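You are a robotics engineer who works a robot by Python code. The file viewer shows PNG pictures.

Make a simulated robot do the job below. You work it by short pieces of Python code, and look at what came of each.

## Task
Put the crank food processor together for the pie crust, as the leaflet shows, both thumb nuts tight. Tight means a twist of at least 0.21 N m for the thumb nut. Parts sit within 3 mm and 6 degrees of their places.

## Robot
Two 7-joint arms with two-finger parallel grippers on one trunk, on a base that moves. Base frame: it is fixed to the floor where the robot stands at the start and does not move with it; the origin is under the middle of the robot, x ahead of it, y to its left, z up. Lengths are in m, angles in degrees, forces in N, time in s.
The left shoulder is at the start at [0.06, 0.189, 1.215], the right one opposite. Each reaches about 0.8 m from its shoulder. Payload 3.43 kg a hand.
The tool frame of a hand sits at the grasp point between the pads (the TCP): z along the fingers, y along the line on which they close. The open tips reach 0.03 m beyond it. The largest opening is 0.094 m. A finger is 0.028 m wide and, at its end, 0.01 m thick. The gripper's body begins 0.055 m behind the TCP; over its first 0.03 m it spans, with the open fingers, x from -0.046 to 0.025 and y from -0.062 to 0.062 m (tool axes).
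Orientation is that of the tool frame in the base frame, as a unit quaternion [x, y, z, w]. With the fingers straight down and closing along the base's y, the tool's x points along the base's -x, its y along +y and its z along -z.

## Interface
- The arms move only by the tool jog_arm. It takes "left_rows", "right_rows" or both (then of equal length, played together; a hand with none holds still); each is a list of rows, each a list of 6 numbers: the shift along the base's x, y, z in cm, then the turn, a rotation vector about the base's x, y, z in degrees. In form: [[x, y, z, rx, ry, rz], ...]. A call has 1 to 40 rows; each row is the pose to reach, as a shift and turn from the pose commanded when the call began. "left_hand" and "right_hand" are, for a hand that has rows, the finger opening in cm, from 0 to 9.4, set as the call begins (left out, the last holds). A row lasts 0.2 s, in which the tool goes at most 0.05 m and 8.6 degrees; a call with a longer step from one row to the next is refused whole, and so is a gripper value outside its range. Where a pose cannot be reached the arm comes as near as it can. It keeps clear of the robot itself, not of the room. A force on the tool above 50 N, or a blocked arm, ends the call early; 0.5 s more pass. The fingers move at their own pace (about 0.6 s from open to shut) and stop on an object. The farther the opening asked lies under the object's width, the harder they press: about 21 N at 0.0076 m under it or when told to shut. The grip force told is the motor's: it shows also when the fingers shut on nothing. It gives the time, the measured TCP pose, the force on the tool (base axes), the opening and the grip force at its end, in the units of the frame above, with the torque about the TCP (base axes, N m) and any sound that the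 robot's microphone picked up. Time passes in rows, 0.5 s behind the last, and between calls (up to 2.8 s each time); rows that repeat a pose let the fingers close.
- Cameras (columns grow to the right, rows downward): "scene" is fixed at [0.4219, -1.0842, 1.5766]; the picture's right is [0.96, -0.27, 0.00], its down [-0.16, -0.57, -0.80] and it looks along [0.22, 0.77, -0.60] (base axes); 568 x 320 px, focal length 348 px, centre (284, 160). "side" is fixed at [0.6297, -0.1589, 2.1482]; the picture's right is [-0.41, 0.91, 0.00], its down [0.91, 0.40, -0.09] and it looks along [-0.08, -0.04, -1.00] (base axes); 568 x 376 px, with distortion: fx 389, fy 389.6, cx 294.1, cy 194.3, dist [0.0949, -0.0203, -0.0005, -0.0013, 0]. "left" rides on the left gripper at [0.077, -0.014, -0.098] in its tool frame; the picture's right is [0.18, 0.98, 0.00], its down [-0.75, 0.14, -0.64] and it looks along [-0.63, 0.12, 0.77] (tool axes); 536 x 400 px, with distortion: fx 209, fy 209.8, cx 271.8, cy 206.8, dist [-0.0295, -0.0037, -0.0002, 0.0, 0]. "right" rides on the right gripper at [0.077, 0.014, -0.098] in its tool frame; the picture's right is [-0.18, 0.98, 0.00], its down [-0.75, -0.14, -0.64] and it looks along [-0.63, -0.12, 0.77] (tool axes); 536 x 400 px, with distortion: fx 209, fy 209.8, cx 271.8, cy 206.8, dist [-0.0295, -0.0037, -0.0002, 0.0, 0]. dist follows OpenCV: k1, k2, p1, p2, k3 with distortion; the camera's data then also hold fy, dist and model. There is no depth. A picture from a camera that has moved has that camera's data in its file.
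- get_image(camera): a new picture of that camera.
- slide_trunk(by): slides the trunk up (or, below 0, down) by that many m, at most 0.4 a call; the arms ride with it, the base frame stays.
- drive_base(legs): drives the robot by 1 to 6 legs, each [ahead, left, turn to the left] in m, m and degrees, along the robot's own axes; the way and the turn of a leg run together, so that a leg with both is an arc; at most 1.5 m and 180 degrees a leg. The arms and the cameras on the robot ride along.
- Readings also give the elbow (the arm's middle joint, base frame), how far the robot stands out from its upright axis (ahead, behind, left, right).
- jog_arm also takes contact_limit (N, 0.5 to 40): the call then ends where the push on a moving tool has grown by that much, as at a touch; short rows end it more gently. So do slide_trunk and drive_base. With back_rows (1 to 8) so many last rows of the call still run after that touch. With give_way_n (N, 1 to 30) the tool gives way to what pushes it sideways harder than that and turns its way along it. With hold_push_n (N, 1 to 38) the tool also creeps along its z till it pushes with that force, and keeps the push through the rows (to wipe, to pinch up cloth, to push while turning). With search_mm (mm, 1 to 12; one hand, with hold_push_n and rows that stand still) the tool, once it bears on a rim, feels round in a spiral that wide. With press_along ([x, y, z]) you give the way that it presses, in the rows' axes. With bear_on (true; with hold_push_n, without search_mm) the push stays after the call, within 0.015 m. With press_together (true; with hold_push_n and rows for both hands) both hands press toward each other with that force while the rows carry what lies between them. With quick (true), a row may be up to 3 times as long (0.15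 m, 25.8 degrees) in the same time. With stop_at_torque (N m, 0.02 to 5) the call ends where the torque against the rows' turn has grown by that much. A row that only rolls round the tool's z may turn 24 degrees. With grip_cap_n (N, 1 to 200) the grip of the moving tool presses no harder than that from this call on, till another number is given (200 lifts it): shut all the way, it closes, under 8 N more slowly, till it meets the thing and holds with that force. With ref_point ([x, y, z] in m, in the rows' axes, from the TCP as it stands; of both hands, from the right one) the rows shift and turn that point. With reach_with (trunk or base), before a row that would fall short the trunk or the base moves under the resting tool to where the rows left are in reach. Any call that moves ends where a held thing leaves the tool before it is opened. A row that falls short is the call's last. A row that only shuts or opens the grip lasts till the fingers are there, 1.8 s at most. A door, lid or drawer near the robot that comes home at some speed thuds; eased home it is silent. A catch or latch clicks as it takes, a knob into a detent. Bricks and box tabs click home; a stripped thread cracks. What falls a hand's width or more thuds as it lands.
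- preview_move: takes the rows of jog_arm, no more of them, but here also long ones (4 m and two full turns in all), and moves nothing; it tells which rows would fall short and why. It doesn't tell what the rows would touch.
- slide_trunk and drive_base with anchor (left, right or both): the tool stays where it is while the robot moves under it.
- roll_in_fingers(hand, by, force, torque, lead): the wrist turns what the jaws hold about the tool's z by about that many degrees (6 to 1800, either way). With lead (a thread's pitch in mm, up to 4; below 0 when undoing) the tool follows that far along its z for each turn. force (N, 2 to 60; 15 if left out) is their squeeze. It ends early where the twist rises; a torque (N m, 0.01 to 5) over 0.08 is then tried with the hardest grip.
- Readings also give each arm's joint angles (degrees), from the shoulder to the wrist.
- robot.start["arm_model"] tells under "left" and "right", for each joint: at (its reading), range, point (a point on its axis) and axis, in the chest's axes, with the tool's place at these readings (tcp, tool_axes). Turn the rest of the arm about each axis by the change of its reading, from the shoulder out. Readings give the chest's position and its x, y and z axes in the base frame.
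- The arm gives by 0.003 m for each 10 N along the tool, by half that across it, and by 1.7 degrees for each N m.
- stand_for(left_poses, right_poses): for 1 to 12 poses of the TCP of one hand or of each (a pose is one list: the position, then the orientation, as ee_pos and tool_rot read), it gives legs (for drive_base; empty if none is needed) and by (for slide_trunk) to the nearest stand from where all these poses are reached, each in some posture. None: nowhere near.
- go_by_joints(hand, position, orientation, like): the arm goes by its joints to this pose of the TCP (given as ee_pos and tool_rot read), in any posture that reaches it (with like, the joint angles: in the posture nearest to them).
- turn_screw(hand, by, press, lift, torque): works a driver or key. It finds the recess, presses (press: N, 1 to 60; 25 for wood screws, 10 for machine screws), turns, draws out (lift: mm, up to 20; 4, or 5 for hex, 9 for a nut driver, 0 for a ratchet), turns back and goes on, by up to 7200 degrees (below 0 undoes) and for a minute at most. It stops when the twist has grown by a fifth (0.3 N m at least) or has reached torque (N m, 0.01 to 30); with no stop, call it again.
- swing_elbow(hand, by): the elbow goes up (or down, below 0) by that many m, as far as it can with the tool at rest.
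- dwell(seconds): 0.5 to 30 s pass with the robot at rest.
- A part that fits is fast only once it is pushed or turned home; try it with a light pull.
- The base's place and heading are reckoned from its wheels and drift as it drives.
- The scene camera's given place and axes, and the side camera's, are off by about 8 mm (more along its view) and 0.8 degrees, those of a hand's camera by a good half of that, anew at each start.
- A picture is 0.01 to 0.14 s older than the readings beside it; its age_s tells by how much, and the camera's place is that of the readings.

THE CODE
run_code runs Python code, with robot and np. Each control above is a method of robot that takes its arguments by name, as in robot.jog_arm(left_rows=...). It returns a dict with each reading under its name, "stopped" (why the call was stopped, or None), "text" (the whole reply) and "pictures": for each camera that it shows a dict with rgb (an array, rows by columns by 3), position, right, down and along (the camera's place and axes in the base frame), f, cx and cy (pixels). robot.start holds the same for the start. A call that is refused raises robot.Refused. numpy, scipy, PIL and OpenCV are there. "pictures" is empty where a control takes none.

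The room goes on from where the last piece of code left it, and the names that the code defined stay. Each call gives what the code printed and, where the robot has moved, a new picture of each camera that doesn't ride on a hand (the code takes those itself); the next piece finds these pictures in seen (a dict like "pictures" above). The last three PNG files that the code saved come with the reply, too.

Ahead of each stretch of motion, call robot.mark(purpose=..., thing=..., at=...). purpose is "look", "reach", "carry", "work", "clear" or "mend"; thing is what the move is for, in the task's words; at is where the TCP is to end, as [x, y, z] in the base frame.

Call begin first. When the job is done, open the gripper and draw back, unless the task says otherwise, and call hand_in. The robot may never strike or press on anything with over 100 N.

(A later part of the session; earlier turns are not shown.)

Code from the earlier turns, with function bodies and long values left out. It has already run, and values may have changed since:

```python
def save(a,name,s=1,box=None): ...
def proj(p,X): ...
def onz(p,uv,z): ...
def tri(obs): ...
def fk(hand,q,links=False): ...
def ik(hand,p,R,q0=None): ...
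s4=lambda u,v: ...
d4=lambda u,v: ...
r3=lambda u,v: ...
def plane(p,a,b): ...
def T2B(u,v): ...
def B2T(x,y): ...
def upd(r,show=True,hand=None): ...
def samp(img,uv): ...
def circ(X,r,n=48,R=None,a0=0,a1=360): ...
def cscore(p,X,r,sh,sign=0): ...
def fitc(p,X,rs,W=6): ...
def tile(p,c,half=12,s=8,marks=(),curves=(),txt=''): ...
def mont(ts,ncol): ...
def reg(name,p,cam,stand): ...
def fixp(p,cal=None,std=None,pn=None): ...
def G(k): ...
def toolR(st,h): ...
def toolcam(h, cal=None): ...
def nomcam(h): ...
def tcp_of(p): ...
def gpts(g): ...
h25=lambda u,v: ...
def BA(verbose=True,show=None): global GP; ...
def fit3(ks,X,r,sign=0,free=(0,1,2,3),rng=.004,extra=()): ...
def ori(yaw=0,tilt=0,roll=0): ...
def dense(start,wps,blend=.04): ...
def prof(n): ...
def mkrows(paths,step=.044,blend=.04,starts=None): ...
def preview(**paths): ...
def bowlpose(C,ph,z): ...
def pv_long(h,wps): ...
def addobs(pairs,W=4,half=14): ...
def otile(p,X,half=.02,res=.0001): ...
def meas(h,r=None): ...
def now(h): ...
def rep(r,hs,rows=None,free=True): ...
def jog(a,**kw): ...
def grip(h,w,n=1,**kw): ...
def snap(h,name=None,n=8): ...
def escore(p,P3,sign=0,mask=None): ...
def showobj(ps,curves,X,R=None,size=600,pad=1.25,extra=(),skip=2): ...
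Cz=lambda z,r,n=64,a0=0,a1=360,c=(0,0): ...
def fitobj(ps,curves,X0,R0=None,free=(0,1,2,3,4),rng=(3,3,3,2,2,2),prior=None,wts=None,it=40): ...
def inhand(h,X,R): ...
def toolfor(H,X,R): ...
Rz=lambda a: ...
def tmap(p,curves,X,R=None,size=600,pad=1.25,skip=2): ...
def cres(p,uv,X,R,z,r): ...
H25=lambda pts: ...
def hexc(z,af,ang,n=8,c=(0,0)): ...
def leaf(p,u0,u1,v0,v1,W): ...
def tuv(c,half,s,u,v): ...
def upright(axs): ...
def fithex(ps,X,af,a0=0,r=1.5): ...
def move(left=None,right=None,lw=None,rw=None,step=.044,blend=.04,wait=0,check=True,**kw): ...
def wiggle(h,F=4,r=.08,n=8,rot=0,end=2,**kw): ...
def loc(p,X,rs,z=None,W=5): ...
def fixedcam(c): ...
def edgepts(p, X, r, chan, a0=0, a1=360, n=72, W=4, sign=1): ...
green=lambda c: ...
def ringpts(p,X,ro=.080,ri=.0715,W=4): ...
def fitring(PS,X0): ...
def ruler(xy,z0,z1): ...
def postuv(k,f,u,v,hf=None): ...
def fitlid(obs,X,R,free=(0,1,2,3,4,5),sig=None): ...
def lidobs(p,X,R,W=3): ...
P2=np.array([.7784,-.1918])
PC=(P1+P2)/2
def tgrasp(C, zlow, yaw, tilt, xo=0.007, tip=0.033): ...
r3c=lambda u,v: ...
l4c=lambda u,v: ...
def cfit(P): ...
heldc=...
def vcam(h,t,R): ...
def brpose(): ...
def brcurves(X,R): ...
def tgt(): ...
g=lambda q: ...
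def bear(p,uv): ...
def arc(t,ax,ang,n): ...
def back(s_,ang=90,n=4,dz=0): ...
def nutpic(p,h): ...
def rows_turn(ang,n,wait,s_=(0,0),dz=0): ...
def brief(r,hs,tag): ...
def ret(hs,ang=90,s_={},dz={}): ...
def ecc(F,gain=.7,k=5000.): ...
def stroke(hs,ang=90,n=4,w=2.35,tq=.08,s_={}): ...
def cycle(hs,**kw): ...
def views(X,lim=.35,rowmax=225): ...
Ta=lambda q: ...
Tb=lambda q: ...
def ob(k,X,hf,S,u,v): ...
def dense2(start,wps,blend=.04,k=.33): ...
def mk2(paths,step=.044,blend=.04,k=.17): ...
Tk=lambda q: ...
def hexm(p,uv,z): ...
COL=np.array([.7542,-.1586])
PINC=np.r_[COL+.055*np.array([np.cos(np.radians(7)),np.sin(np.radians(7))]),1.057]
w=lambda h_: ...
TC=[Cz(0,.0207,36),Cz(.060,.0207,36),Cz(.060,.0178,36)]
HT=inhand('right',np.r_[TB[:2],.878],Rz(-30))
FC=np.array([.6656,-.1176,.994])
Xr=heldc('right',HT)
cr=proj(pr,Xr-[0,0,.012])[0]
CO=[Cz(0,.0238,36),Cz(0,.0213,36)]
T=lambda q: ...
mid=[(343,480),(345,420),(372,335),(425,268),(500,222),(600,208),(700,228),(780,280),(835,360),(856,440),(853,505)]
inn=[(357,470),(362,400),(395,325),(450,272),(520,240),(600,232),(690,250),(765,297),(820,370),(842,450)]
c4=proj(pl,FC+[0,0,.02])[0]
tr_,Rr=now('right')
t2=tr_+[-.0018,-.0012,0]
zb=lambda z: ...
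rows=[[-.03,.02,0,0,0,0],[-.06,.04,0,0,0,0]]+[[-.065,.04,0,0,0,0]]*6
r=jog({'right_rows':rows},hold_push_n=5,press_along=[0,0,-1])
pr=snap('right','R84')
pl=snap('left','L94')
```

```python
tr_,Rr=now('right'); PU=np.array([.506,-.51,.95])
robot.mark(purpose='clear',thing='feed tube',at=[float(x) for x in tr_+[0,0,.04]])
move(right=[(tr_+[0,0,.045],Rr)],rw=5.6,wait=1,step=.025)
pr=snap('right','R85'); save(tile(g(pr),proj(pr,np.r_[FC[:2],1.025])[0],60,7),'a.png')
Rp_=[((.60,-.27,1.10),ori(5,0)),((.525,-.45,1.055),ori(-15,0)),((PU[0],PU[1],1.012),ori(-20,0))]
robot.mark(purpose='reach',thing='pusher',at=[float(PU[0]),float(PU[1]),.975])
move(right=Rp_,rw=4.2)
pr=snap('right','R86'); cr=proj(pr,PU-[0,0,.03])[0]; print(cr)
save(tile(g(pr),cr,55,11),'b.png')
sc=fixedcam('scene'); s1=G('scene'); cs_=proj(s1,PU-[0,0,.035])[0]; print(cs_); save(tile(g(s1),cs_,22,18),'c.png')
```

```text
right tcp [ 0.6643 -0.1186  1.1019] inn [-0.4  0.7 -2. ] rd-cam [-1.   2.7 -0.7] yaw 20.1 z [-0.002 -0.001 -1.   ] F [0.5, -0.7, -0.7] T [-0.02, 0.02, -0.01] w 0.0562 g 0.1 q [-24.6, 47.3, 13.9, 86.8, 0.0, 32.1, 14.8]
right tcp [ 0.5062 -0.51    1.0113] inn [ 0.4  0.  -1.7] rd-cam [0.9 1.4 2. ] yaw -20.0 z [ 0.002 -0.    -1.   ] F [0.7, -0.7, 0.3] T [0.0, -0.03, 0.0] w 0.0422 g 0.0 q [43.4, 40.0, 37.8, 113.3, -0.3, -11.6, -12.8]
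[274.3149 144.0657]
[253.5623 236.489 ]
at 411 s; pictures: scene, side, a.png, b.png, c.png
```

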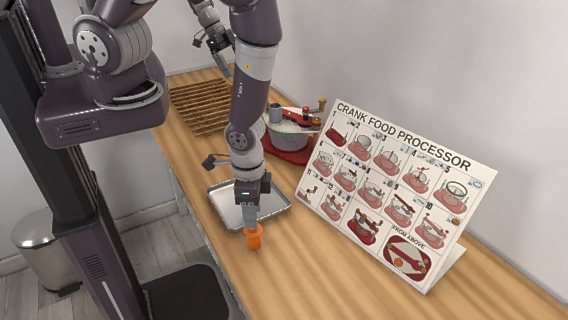

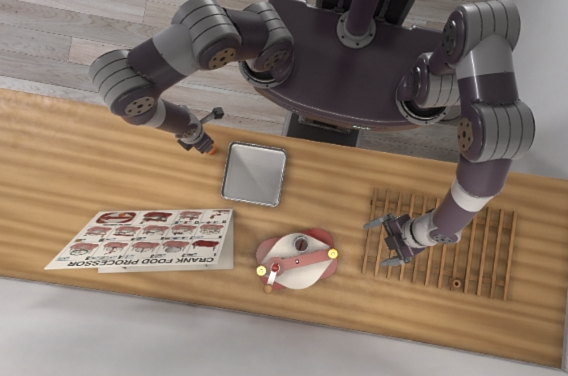

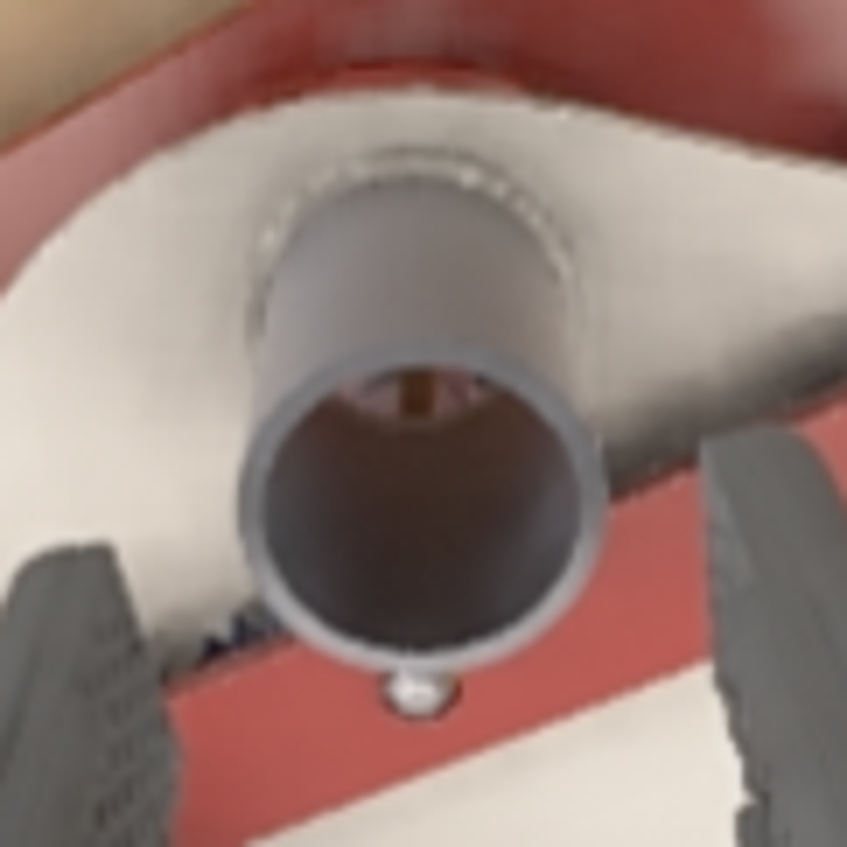

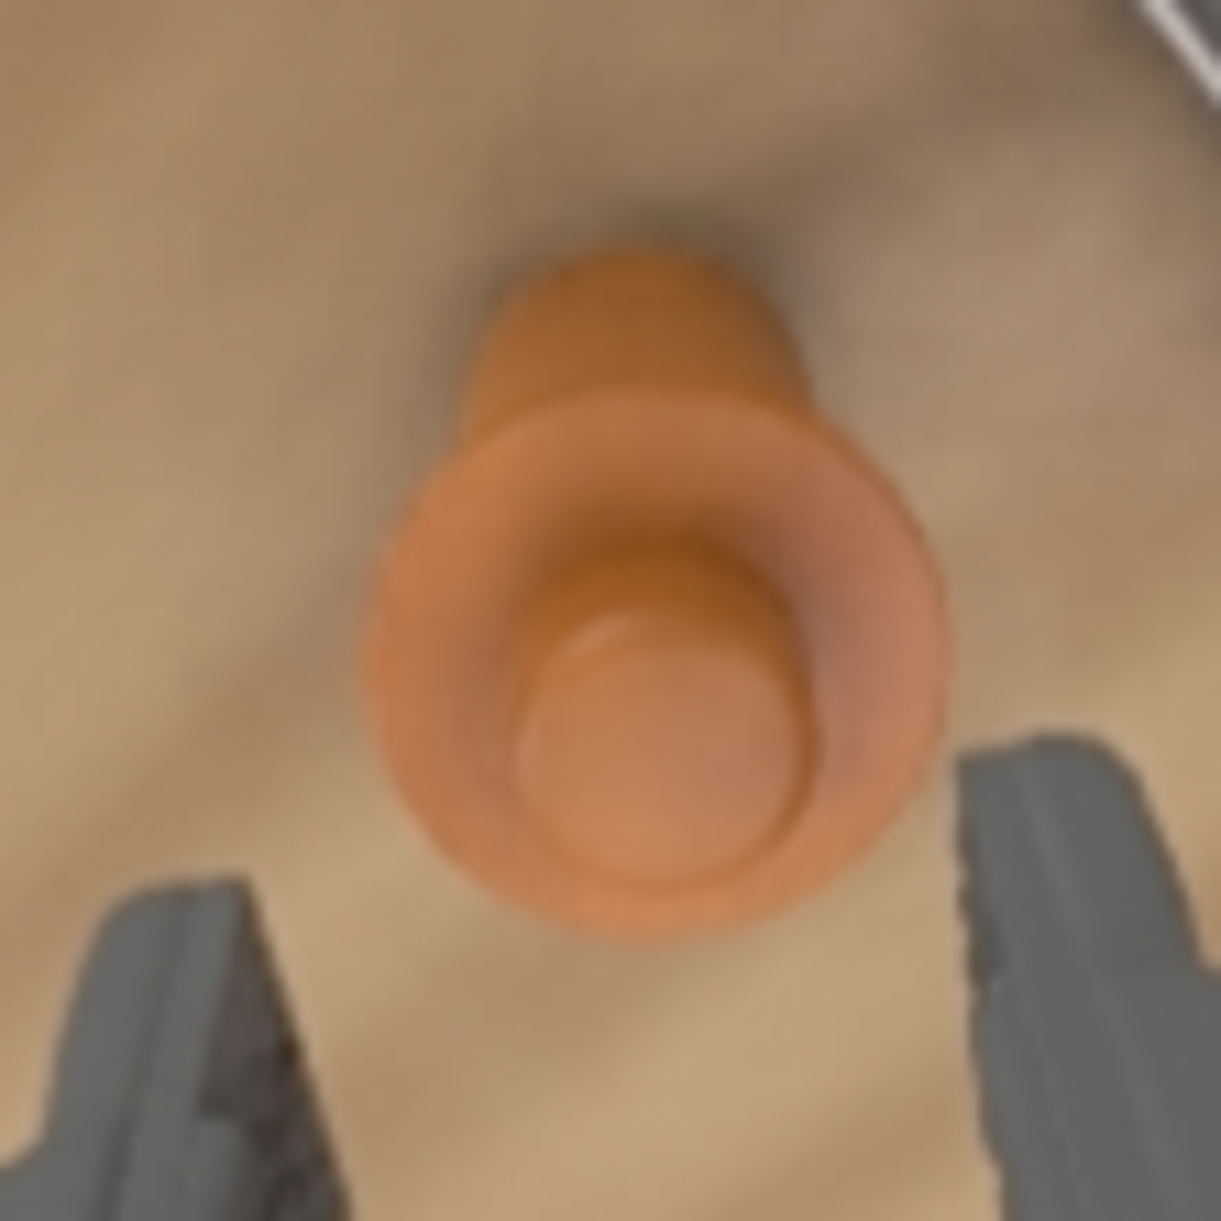

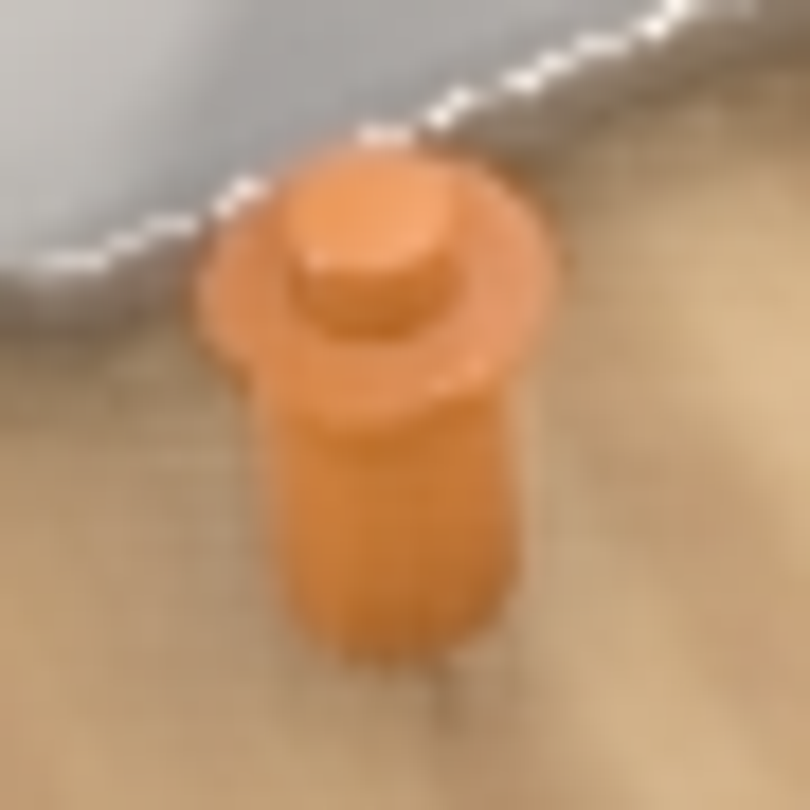

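```python
T=lambda q:tuv(cr,55,11,*q)
ft=[(468,400),(490,335),(545,275),(600,250),(645,244),(700,255),(755,295),(795,350),(812,405)]
cf,rf,e=cfit(onz(pr,np.array([T(q) for q in ft]),.878)); print(cf,rf,e)
fl=[(363,665),(385,555),(450,465),(550,403),(655,388),(770,405),(880,475),(940,575),(953,670),(925,780),(850,875),(750,928),(660,942),(550,922),(440,848),(385,760)]
for z in(.934,.938,.942): print('flange',z,cfit(onz(pr,np.array([T(q) for q in fl]),z))[:2])
tp_=[(515,750),(540,675),(600,625),(665,612),(735,628),(795,678),(820,750),(795,825),(735,875),(665,892),(595,875),(540,825)]
for z in(.948,.952,.956): print('stub',z,cfit(onz(pr,np.array([T(q) for q in tp_]),z))[:2])
p85=G('R85'); c85=proj(p85,np.r_[FC[:2],1.025])[0]
ti=[(263,510),(290,430),(350,380),(420,365),(495,380),(555,430),(582,510),(560,585),(495,635),(420,650),(345,635),(285,585)]
for z in(1.048,1.05): print('tube',z,cfit(onz(p85,np.array([tuv(c85,60,7,*q) for q in ti]),z))[:2])
```

```text
[ 0.5066 -0.5068] 0.01694771503595031 [-0.  -0.1 -0.   0.1  0.2  0.1 -0.3 -0.2  0.2]
flange 0.934 (array([ 0.508 , -0.5072]), np.float64(0.023613269156748405))
flange 0.938 (array([ 0.5063, -0.5064]), np.float64(0.023066993218789664))
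flange 0.942 (array([ 0.5046, -0.5056]), np.float64(0.022520717280828856))
stub 0.948 (array([ 0.5075, -0.5067]), np.float64(0.011397418103912635))
stub 0.952 (array([ 0.5057, -0.5058]), np.float64(0.011110516660339482))
stub 0.956 (array([ 0.5039, -0.505 ]), np.float64(0.010823615216777804))
tube 1.048 (array([ 0.6667, -0.1176]), np.float64(0.018294885487073493))
tube 1.05 (array([ 0.6657, -0.1179]), np.float64(0.018050637127065366))
at 411 s; pictures: none, as the robot has not moved
```

```python
PU=np.array([.5064,-.5064,.951]); gp=np.r_[PU[:2],.9738]
move(right=[(gp+[0,0,.018],ori(-20)),(gp,ori(-20))],step=.018,blend=.008)
grip('right',0)
pr=snap('right','R87'); cr=proj(pr,PU-[0,0,.03])[0]; print(cr)
PUC=[Cz(0,.017,36),Cz(.060,.023,36),Cz(.073,.0113,24)]
save(tile(g(pr),cr,65,8,curves=[proj(pr,q+np.r_[PU[:2],.878]) for q in PUC]),'a.png')
HU=inhand('right',np.r_[PU[:2],.878],Rz(-20)); TT=np.array([.6652,-.1182,1.05])
hu=toolfor(HU,TT+[0,0,.02],Rz(20)); print(hu[0])
tr_,Rr=now('right')
Rp_=[(tr_+[.003,.003,.07],Rr),((.57,-.36,1.14),ori(-5,0)),((.645,-.17,1.175),ori(15,0)),hu]
robot.mark(purpose='carry',thing='pusher',at=[float(TT[0]),float(TT[1]),1.089])
move(right=Rp_,blend=.05)
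pr=snap('right','R88'); pl=snap('left','L95'); Xr=heldc('right',HU); print(Xr); cr=proj(pr,Xr)[0]; print(cr)
TO=[Cz(0,.021,36),Cz(0,.018,36)]
save(tile(g(pr),cr,50,11,curves=[proj(pr,q+Xr) for q in PUC[:2]]+[proj(pr,q+TT) for q in TO]),'b.png')
c5=proj(pl,TT+[0,0,.005])[0]; print(c5); save(tile(g(pl),c5,32,16,curves=[proj(pl,q+Xr) for q in PUC[:1]]+[proj(pl,q+TT) for q in TO]),'c.png')
```

```text
right tcp [ 0.5062 -0.506   0.9734] inn [-0.4  1.  -0.9] rd-cam [-0.9 -0.7  1.6] yaw -20.0 z [ 0.  0. -1.] F [-0.2, -0.3, 0.2] T [-0.02, -0.01, -0.02] w 0.0422 g 0.1 q [42.6, 47.2, 39.4, 107.4, -0.1, -14.2, -12.2]
right tcp [ 0.5062 -0.5062  0.9736] inn [-0.2 -0.5  0.4] rd-cam [-0.5  1.6  0.1] yaw -20.0 z [-0.  0. -1.] F [0.09, -0.03, -0.09] T [0.01, -0.01, -0.01] w 0.0219 g 20.6 q [42.5, 47.2, 39.3, 107.3, 0.1, -13.8, -12.3]
[275.1661 164.7451]
[ 0.6649 -0.1182  1.1656]
right tcp [ 0.6648 -0.1181  1.1655] inn [-0.2  0.3 -0.2] rd-cam [0.7 1.5 1.6] yaw 19.9 z [-0.    -0.001 -1.   ] F [0.1, 0.1, -0.1] T [-0.01, 0.03, -0.02] w 0.0219 g 20.7 q [-24.6, 38.5, 13.7, 88.1, -0.1, 39.6, 15.2]
[ 0.6652 -0.1181  1.0699]
[274.3511 142.9189]
[204.5065 193.8533]
at 417 s; pictures: scene, side, a.png, b.png, c.png
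```

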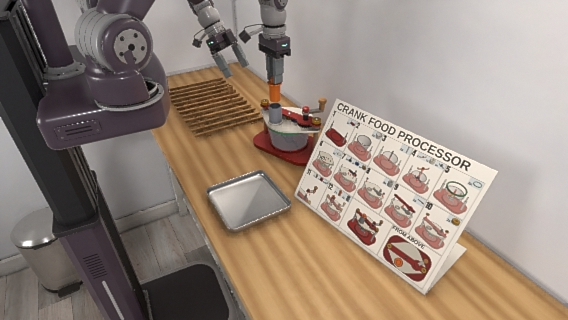

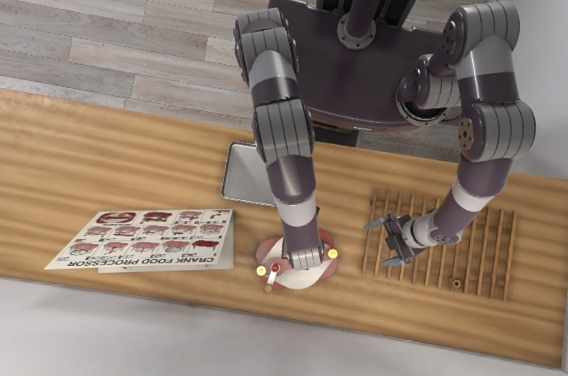

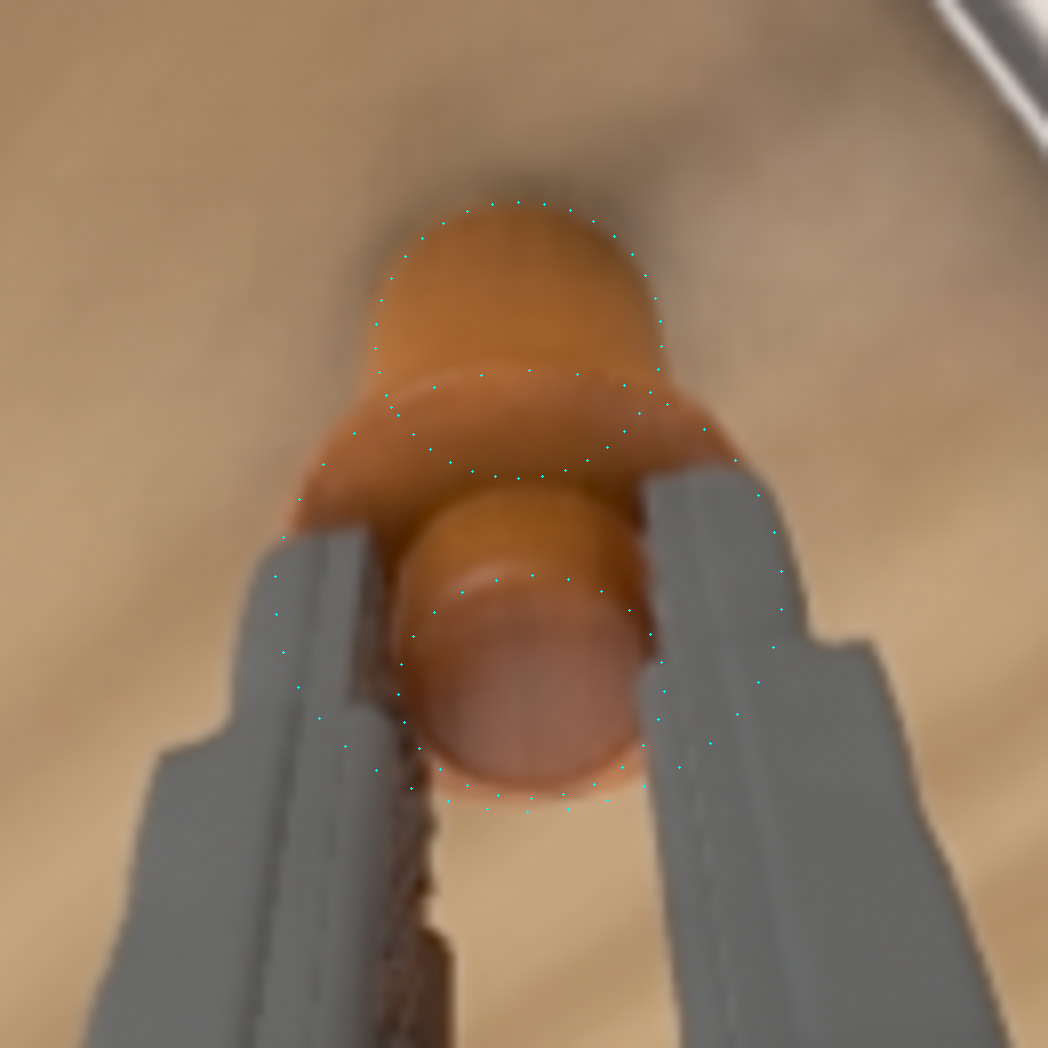

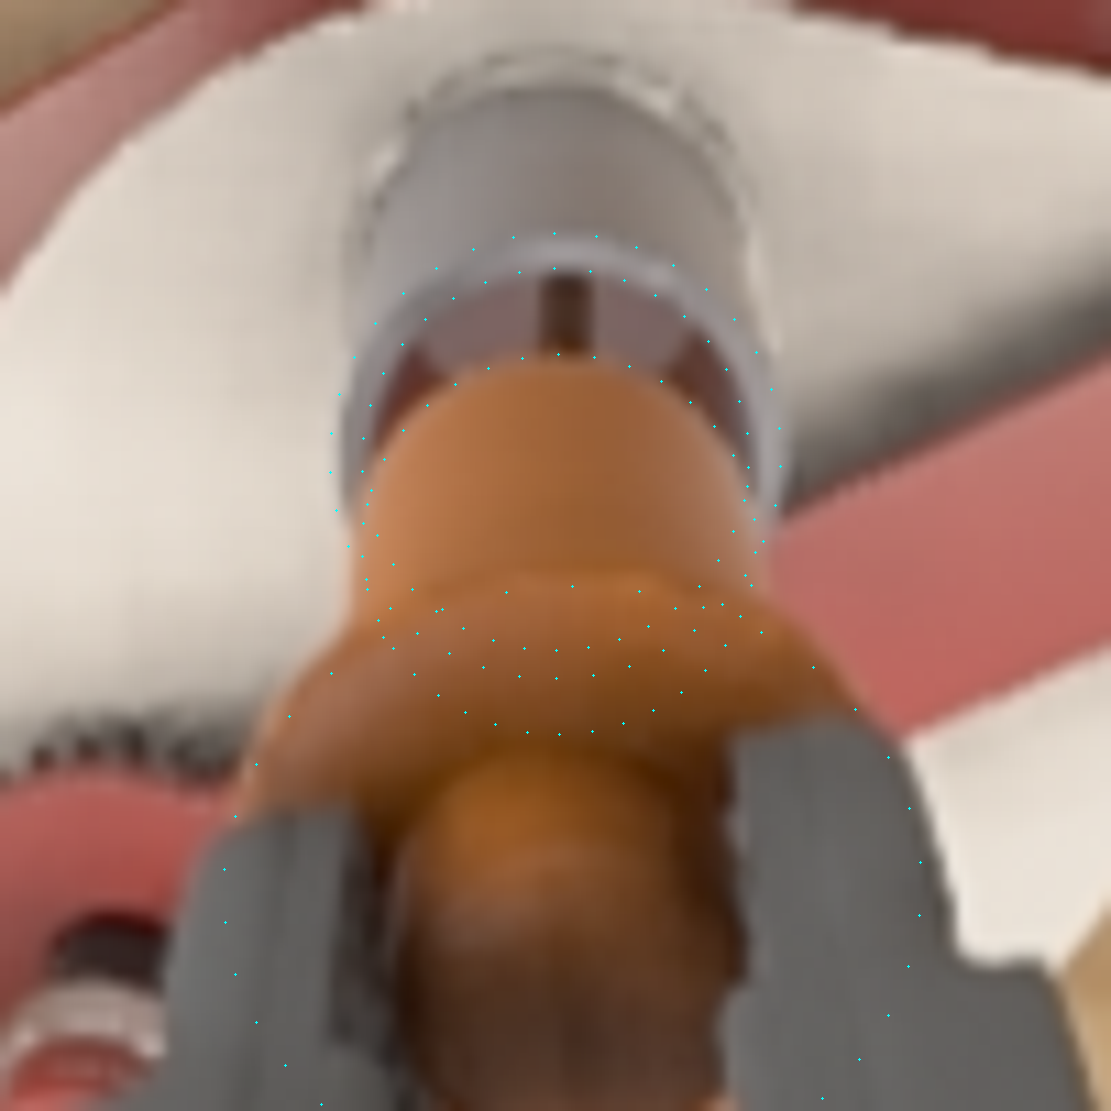

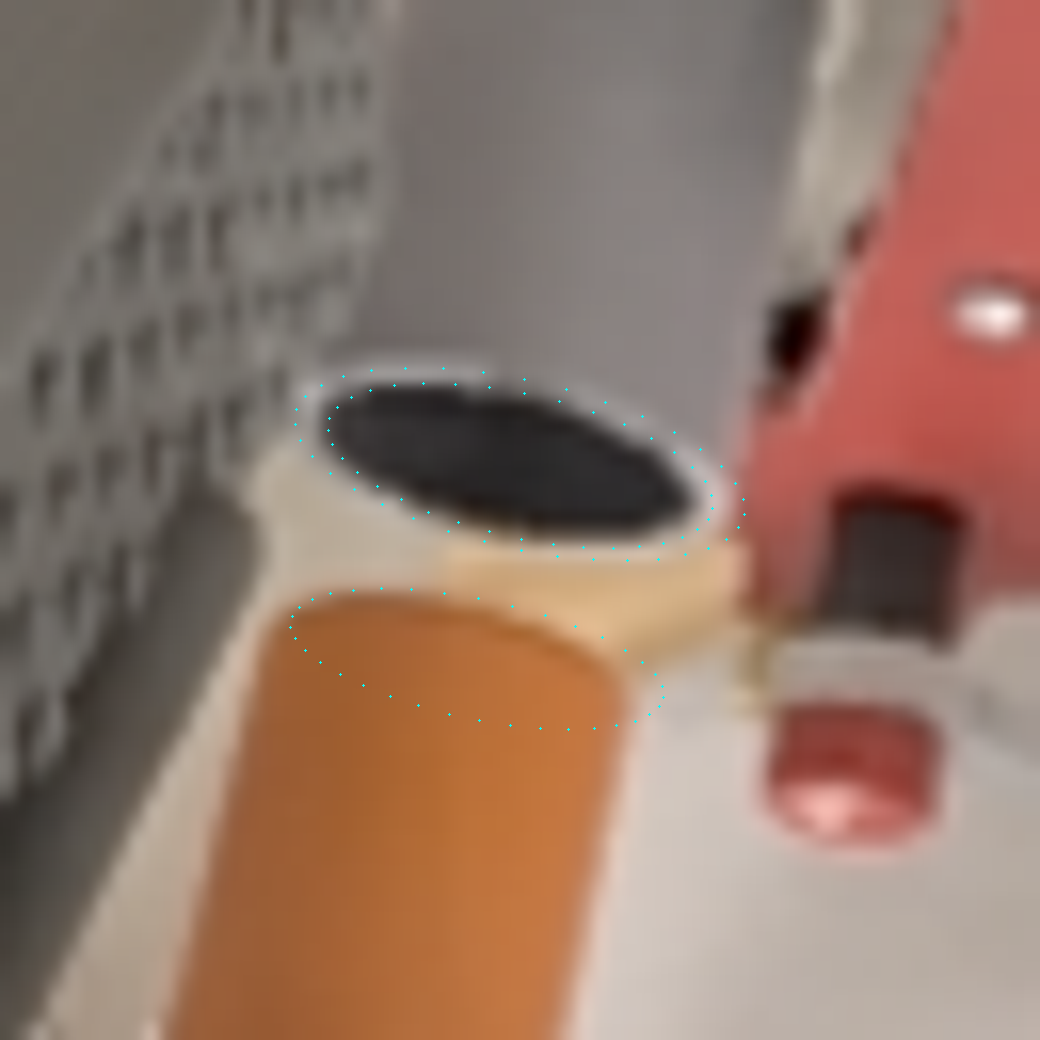

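```python
tr_,Rr=now('right'); t2=tr_+[.0008,.0011,0]; zb=lambda z:np.r_[t2[:2],z+.0956]
move(right=[(zb(1.062),Rr),(zb(1.054),Rr)],step=.016,blend=.006)
r=move(right=[(zb(.988),Rr)],step=.005,contact_limit=4)
print(heldc('right',HU),r['right_ft_force'])
pr=snap('right','R89'); pl=snap('left','L96')
save(mont([tile(g(pl),c5,32,11),tile(g(pr),cr+[0,10],50,7)],2),'b.png')
```

```text
right tcp [ 0.6654 -0.1167  1.1492] inn [-0.6  0.7 -1. ] rd-cam [1.1 1.5 0.4] yaw 19.9 z [-0.    -0.001 -1.   ] F [-0.2, -0.1, -2.2] T [0.0, -0.02, 0.01] w 0.0219 g 21.0 q [-24.7, 40.5, 14.4, 87.2, -0.1, 37.9, 15.3]
right tcp [ 0.6652 -0.1178  1.0895] inn None rd-cam [-0.7  0.7  0.1] yaw 19.8 z [-0.    -0.002 -1.   ] F [-0.1, -0.4, -0.4] T [0.02, -0.01, 0.01] w 0.0219 g 21.3 q [-24.6, 47.5, 16.9, 83.8, -0.1, 31.8, 15.2]
STOPPED: stopped in row 16 (right hand): the force on the tool changed by as much as was asked; the commanded pose now lies on the row's line, as far along as the tool got
[ 0.6655 -0.1179  0.9938] [-0.1, -0.4, -0.4]
at 421 s; pictures: scene, side, b.png
```

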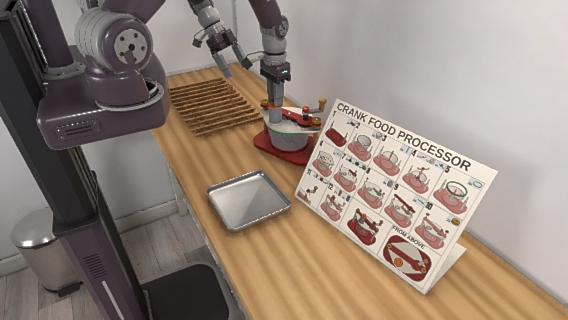

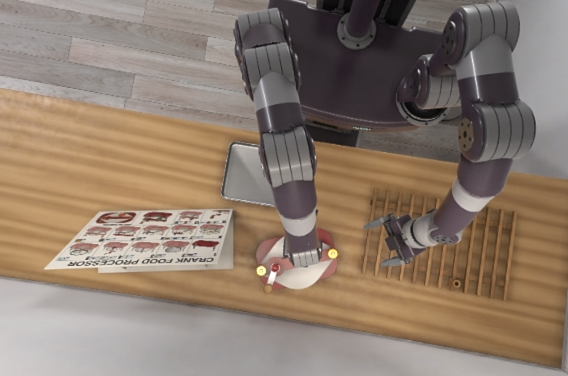

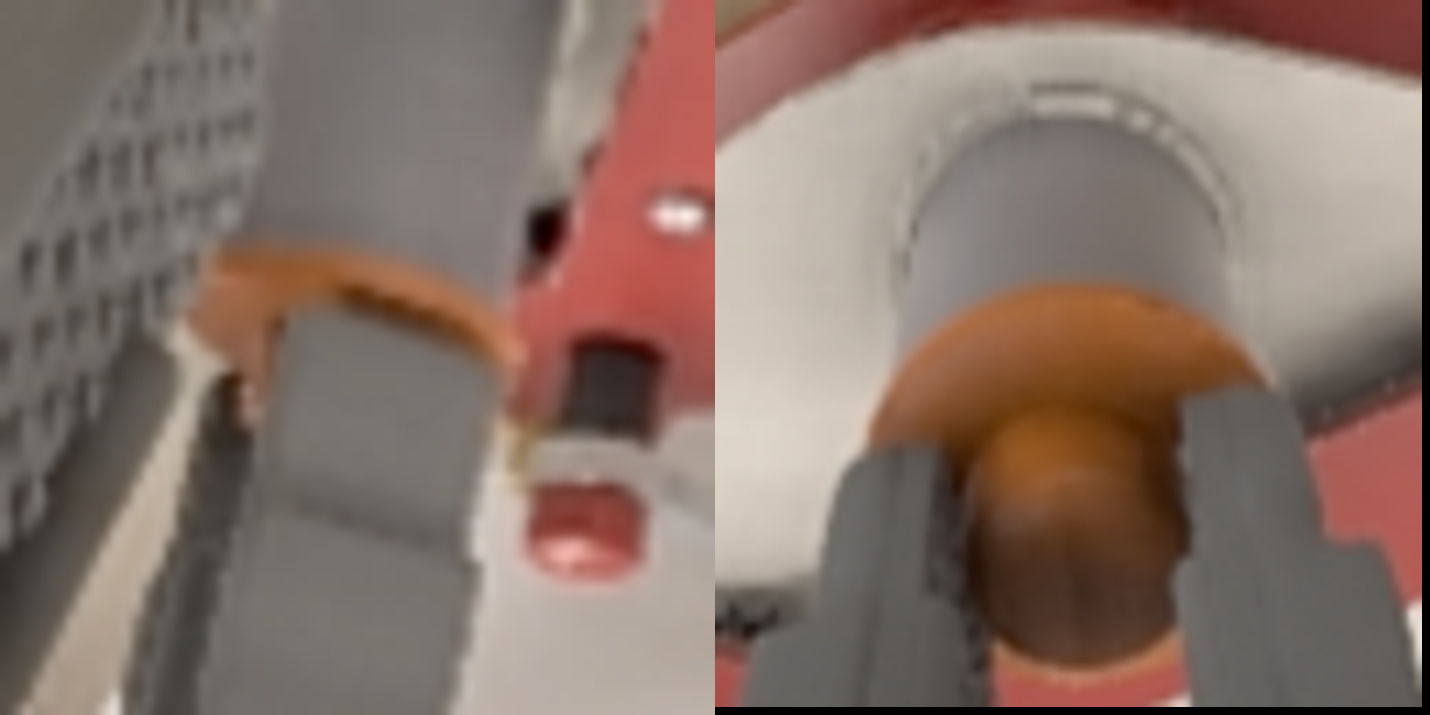

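```python
tr_,Rr=now('right')
RPK=(np.array([.55,-.29,1.14]),ori(42,28))
Rp_=[(tr_+[0,0,.045],Rr),((.61,-.20,1.145),ori(28,12)),RPK]
a=mk2({'right':Rp_},k=.33,step=.04); a['right_rows']=[[0.]*6]+a['right_rows']; r=robot.preview_move(**a); print(r['text'])
if 'every row' in r['text']:
    robot.mark(purpose='clear',thing='pusher',at=[.55,-.29,1.14])
    r=jog(dict(a,right_hand=9.4))
    pr=snap('right','R90',n=16); pl=snap('left','L97',n=16); sd=fixedcam('side'); sc=fixedcam('scene')
    Xm=np.r_[PC[:2],.99]
    save(tile(g(pr),proj(pr,Xm)[0],100,6.5)[::-1,::-1].copy(),'a.png'); save(tile(g(pl),proj(pl,Xm)[0],90,7)[::-1,::-1].copy(),'b.png')
    save(mont([tile(sd,proj(sd,Xm)[0],50,7),tile(sc,proj(sc,Xm-[0,0,.02])[0],50,7)],2),'c.png')
```

```text
every row is in reach
right tcp [ 0.5498 -0.2899  1.1405] inn [-0.5  0.2  1.1] rd-cam [0.7 1.  0.5] yaw 42.1 z [ 0.35   0.315 -0.882] F [0.3, -0.2, -0.3] T [-0.01, 0.01, 0.01] w 0.0941 g 0.2 q [4.1, 12.7, 37.8, 136.5, -29.5, -34.2, -7.8]
at 425 s; pictures: scene, side, a.png, b.png, c.png
```

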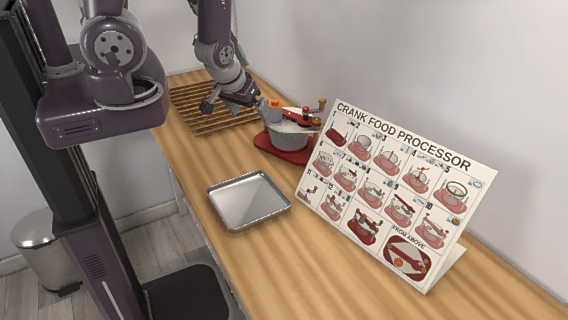

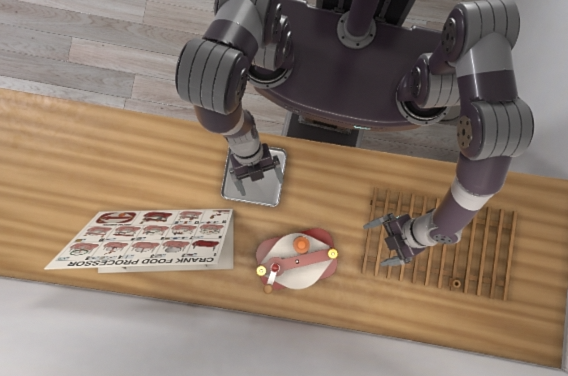

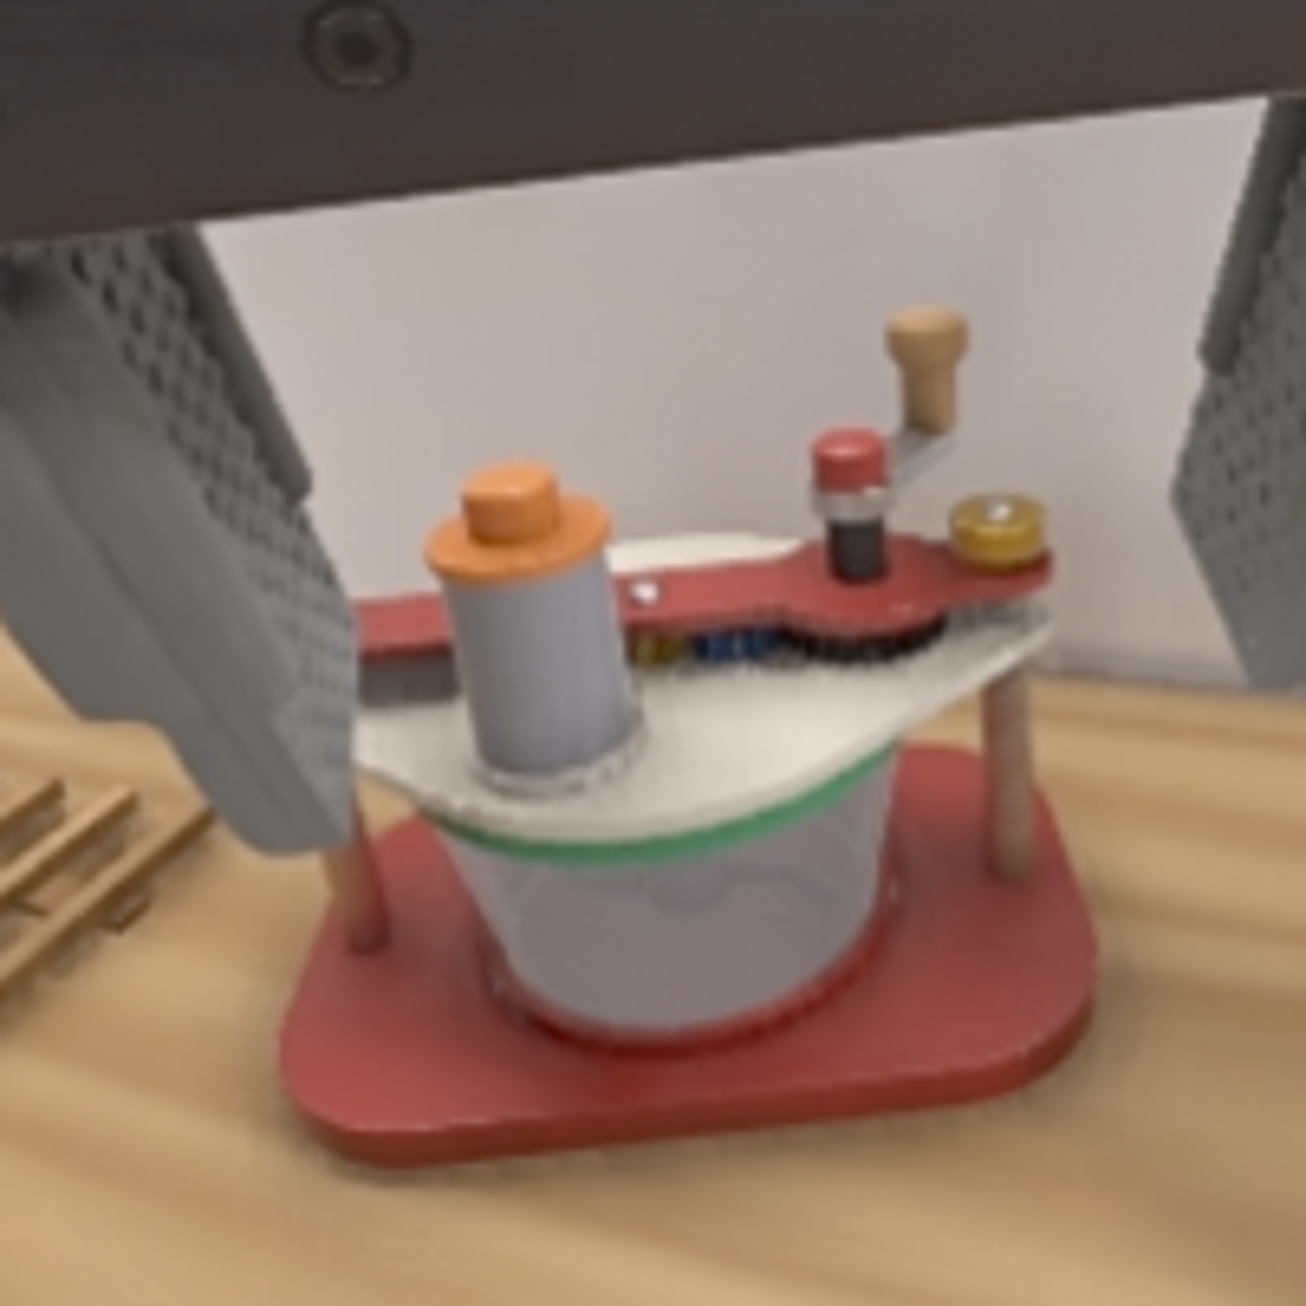

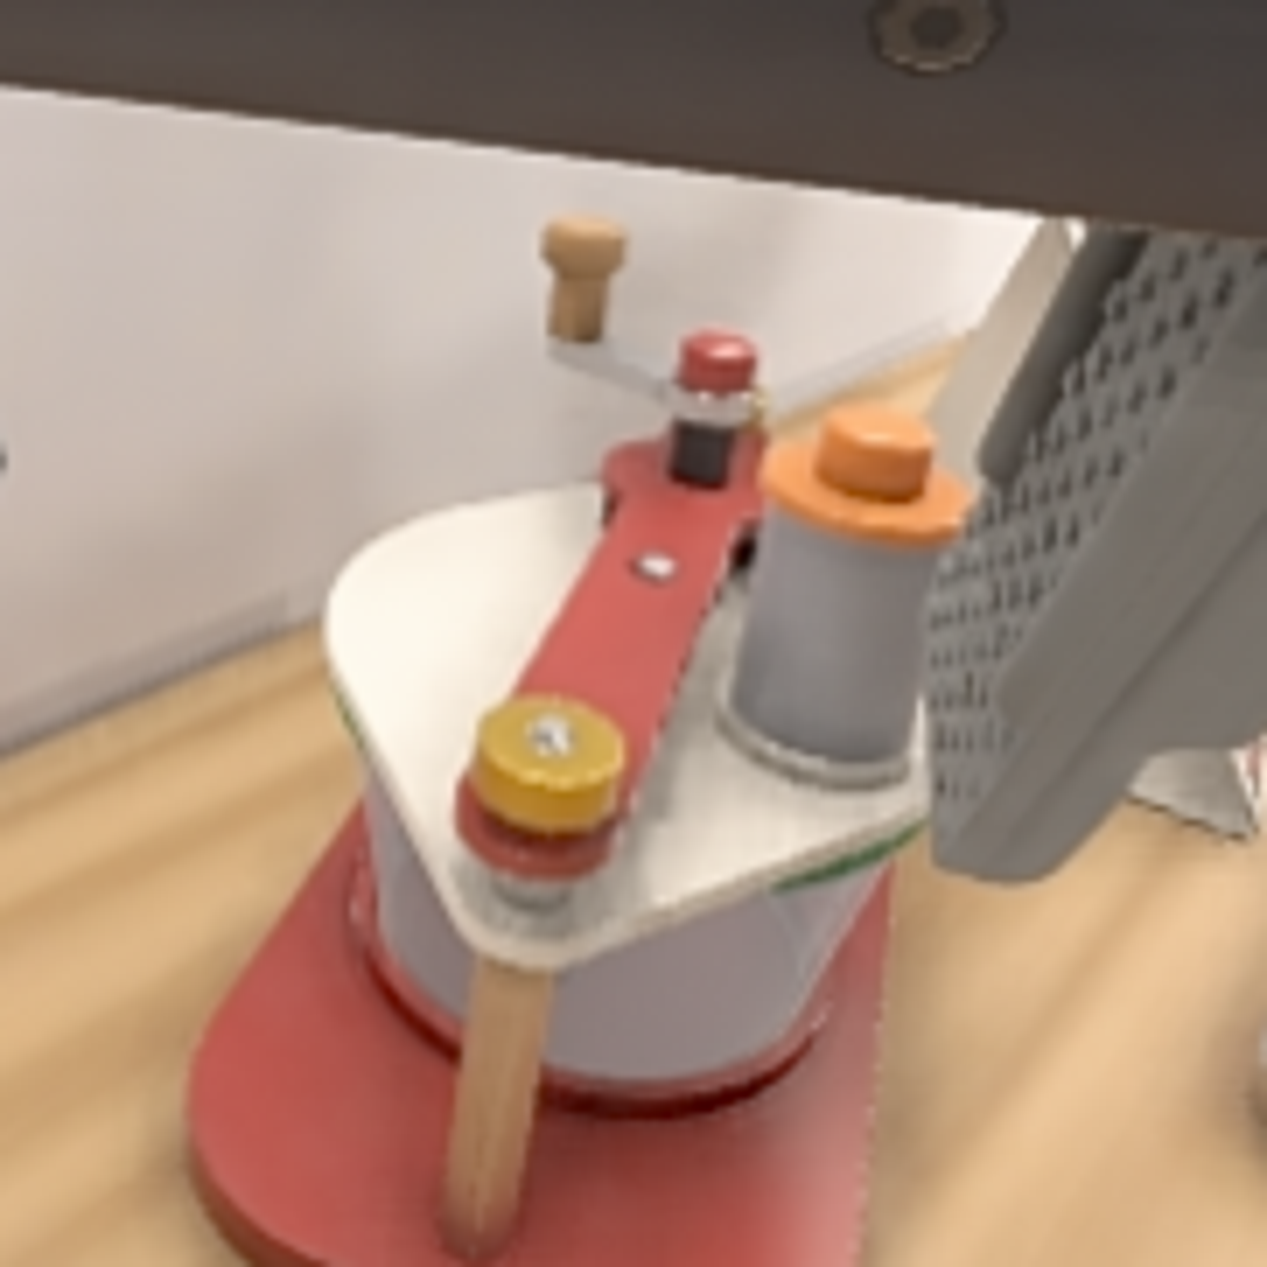

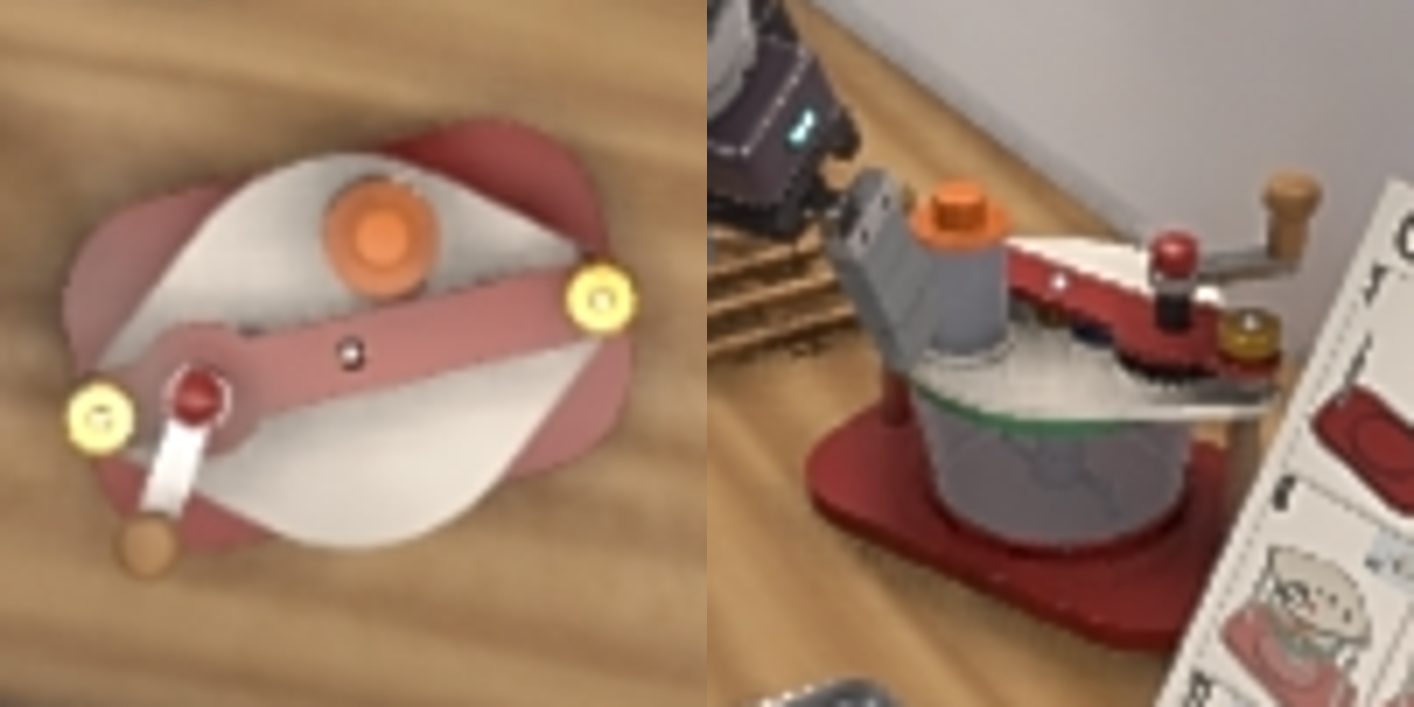

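```python
cR=proj(pr,Xm)[0]; cL=proj(pl,Xm)[0]
NR=int(201*6.5); NL=int(181*7)
uR=lambda u,v:tuv(cR,100,6.5,NR-1-u,NR-1-v); uL=lambda u,v:tuv(cL,90,7,NL-1-u,NL-1-v)
res={}
for nm,qr,ql in(('knob top',(927,322),(584,230)),('knob foot',(929,424),(577,335)),('cap top',(850,446),(718,346)),('stub top',(510,482),(878,424)),('shaft',(645,591),(657,565))):
    X_,e=tri([(pr,uR(*qr)),(pl,uL(*ql))]); res[nm]=X_; print(nm,X_,e)
d=res['knob foot']-res['cap top']; print('crank dir',np.degrees(np.arctan2(d[1],d[0])),np.linalg.norm(d[:2]))
d=res['knob top']-res['knob foot']; print('knob lean',np.degrees(np.arctan2(np.linalg.norm(d[:2]),d[2])),d)
cv=[Cz(1.038,.0125,24,c=COL),Cz(1.030,.0125,24,c=COL),Cz(1.0485,.011,24,c=COL),Cz(1.038,.0084,20,c=PINC[:2]),Cz(1.068,.0127,24,c=PINC[:2]),Cz(1.022,.014,24,c=P2[:2]),Cz(1.009,.0098,24,c=COL)]
X2=np.r_[.78,-.16,1.045]
save(mont([tile(g(pr),proj(pr,X2)[0],28,12,curves=[proj(pr,q) for q in cv])[::-1,::-1],tile(g(pl),proj(pl,X2)[0],28,12,curves=[proj(pl,q) for q in cv])[::-1,::-1]],2),'a.png')
s0=G('side'); save(mont([np.asarray(s0['rgb']).astype(np.uint8),np.asarray(sd['rgb']).astype(np.uint8)],1),'b.png',2)
```

```text
knob top [ 0.81   -0.1554  1.0672] [array([ 0. , -0.2]), array([0. , 0.2])]
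knob foot [ 0.8068 -0.1556  1.0346] [array([ 0. , -0.3]), array([0. , 0.2])]
cap top [ 0.7533 -0.1608  1.0486] [array([ 0., -0.]), array([0., 0.])]
stub top [ 0.6658 -0.1188  1.0664] [array([ 0. , -0.1]), array([0. , 0.1])]
shaft [ 0.7148 -0.1105  1.0103] [array([ 0.1, -0.4]), array([0.1, 0.4])]
crank dir 5.496259247840295 0.05372599453140912
knob lean 5.664170119543475 [0.0032 0.0002 0.0326]
at 425 s; pictures: a.png, b.png
```

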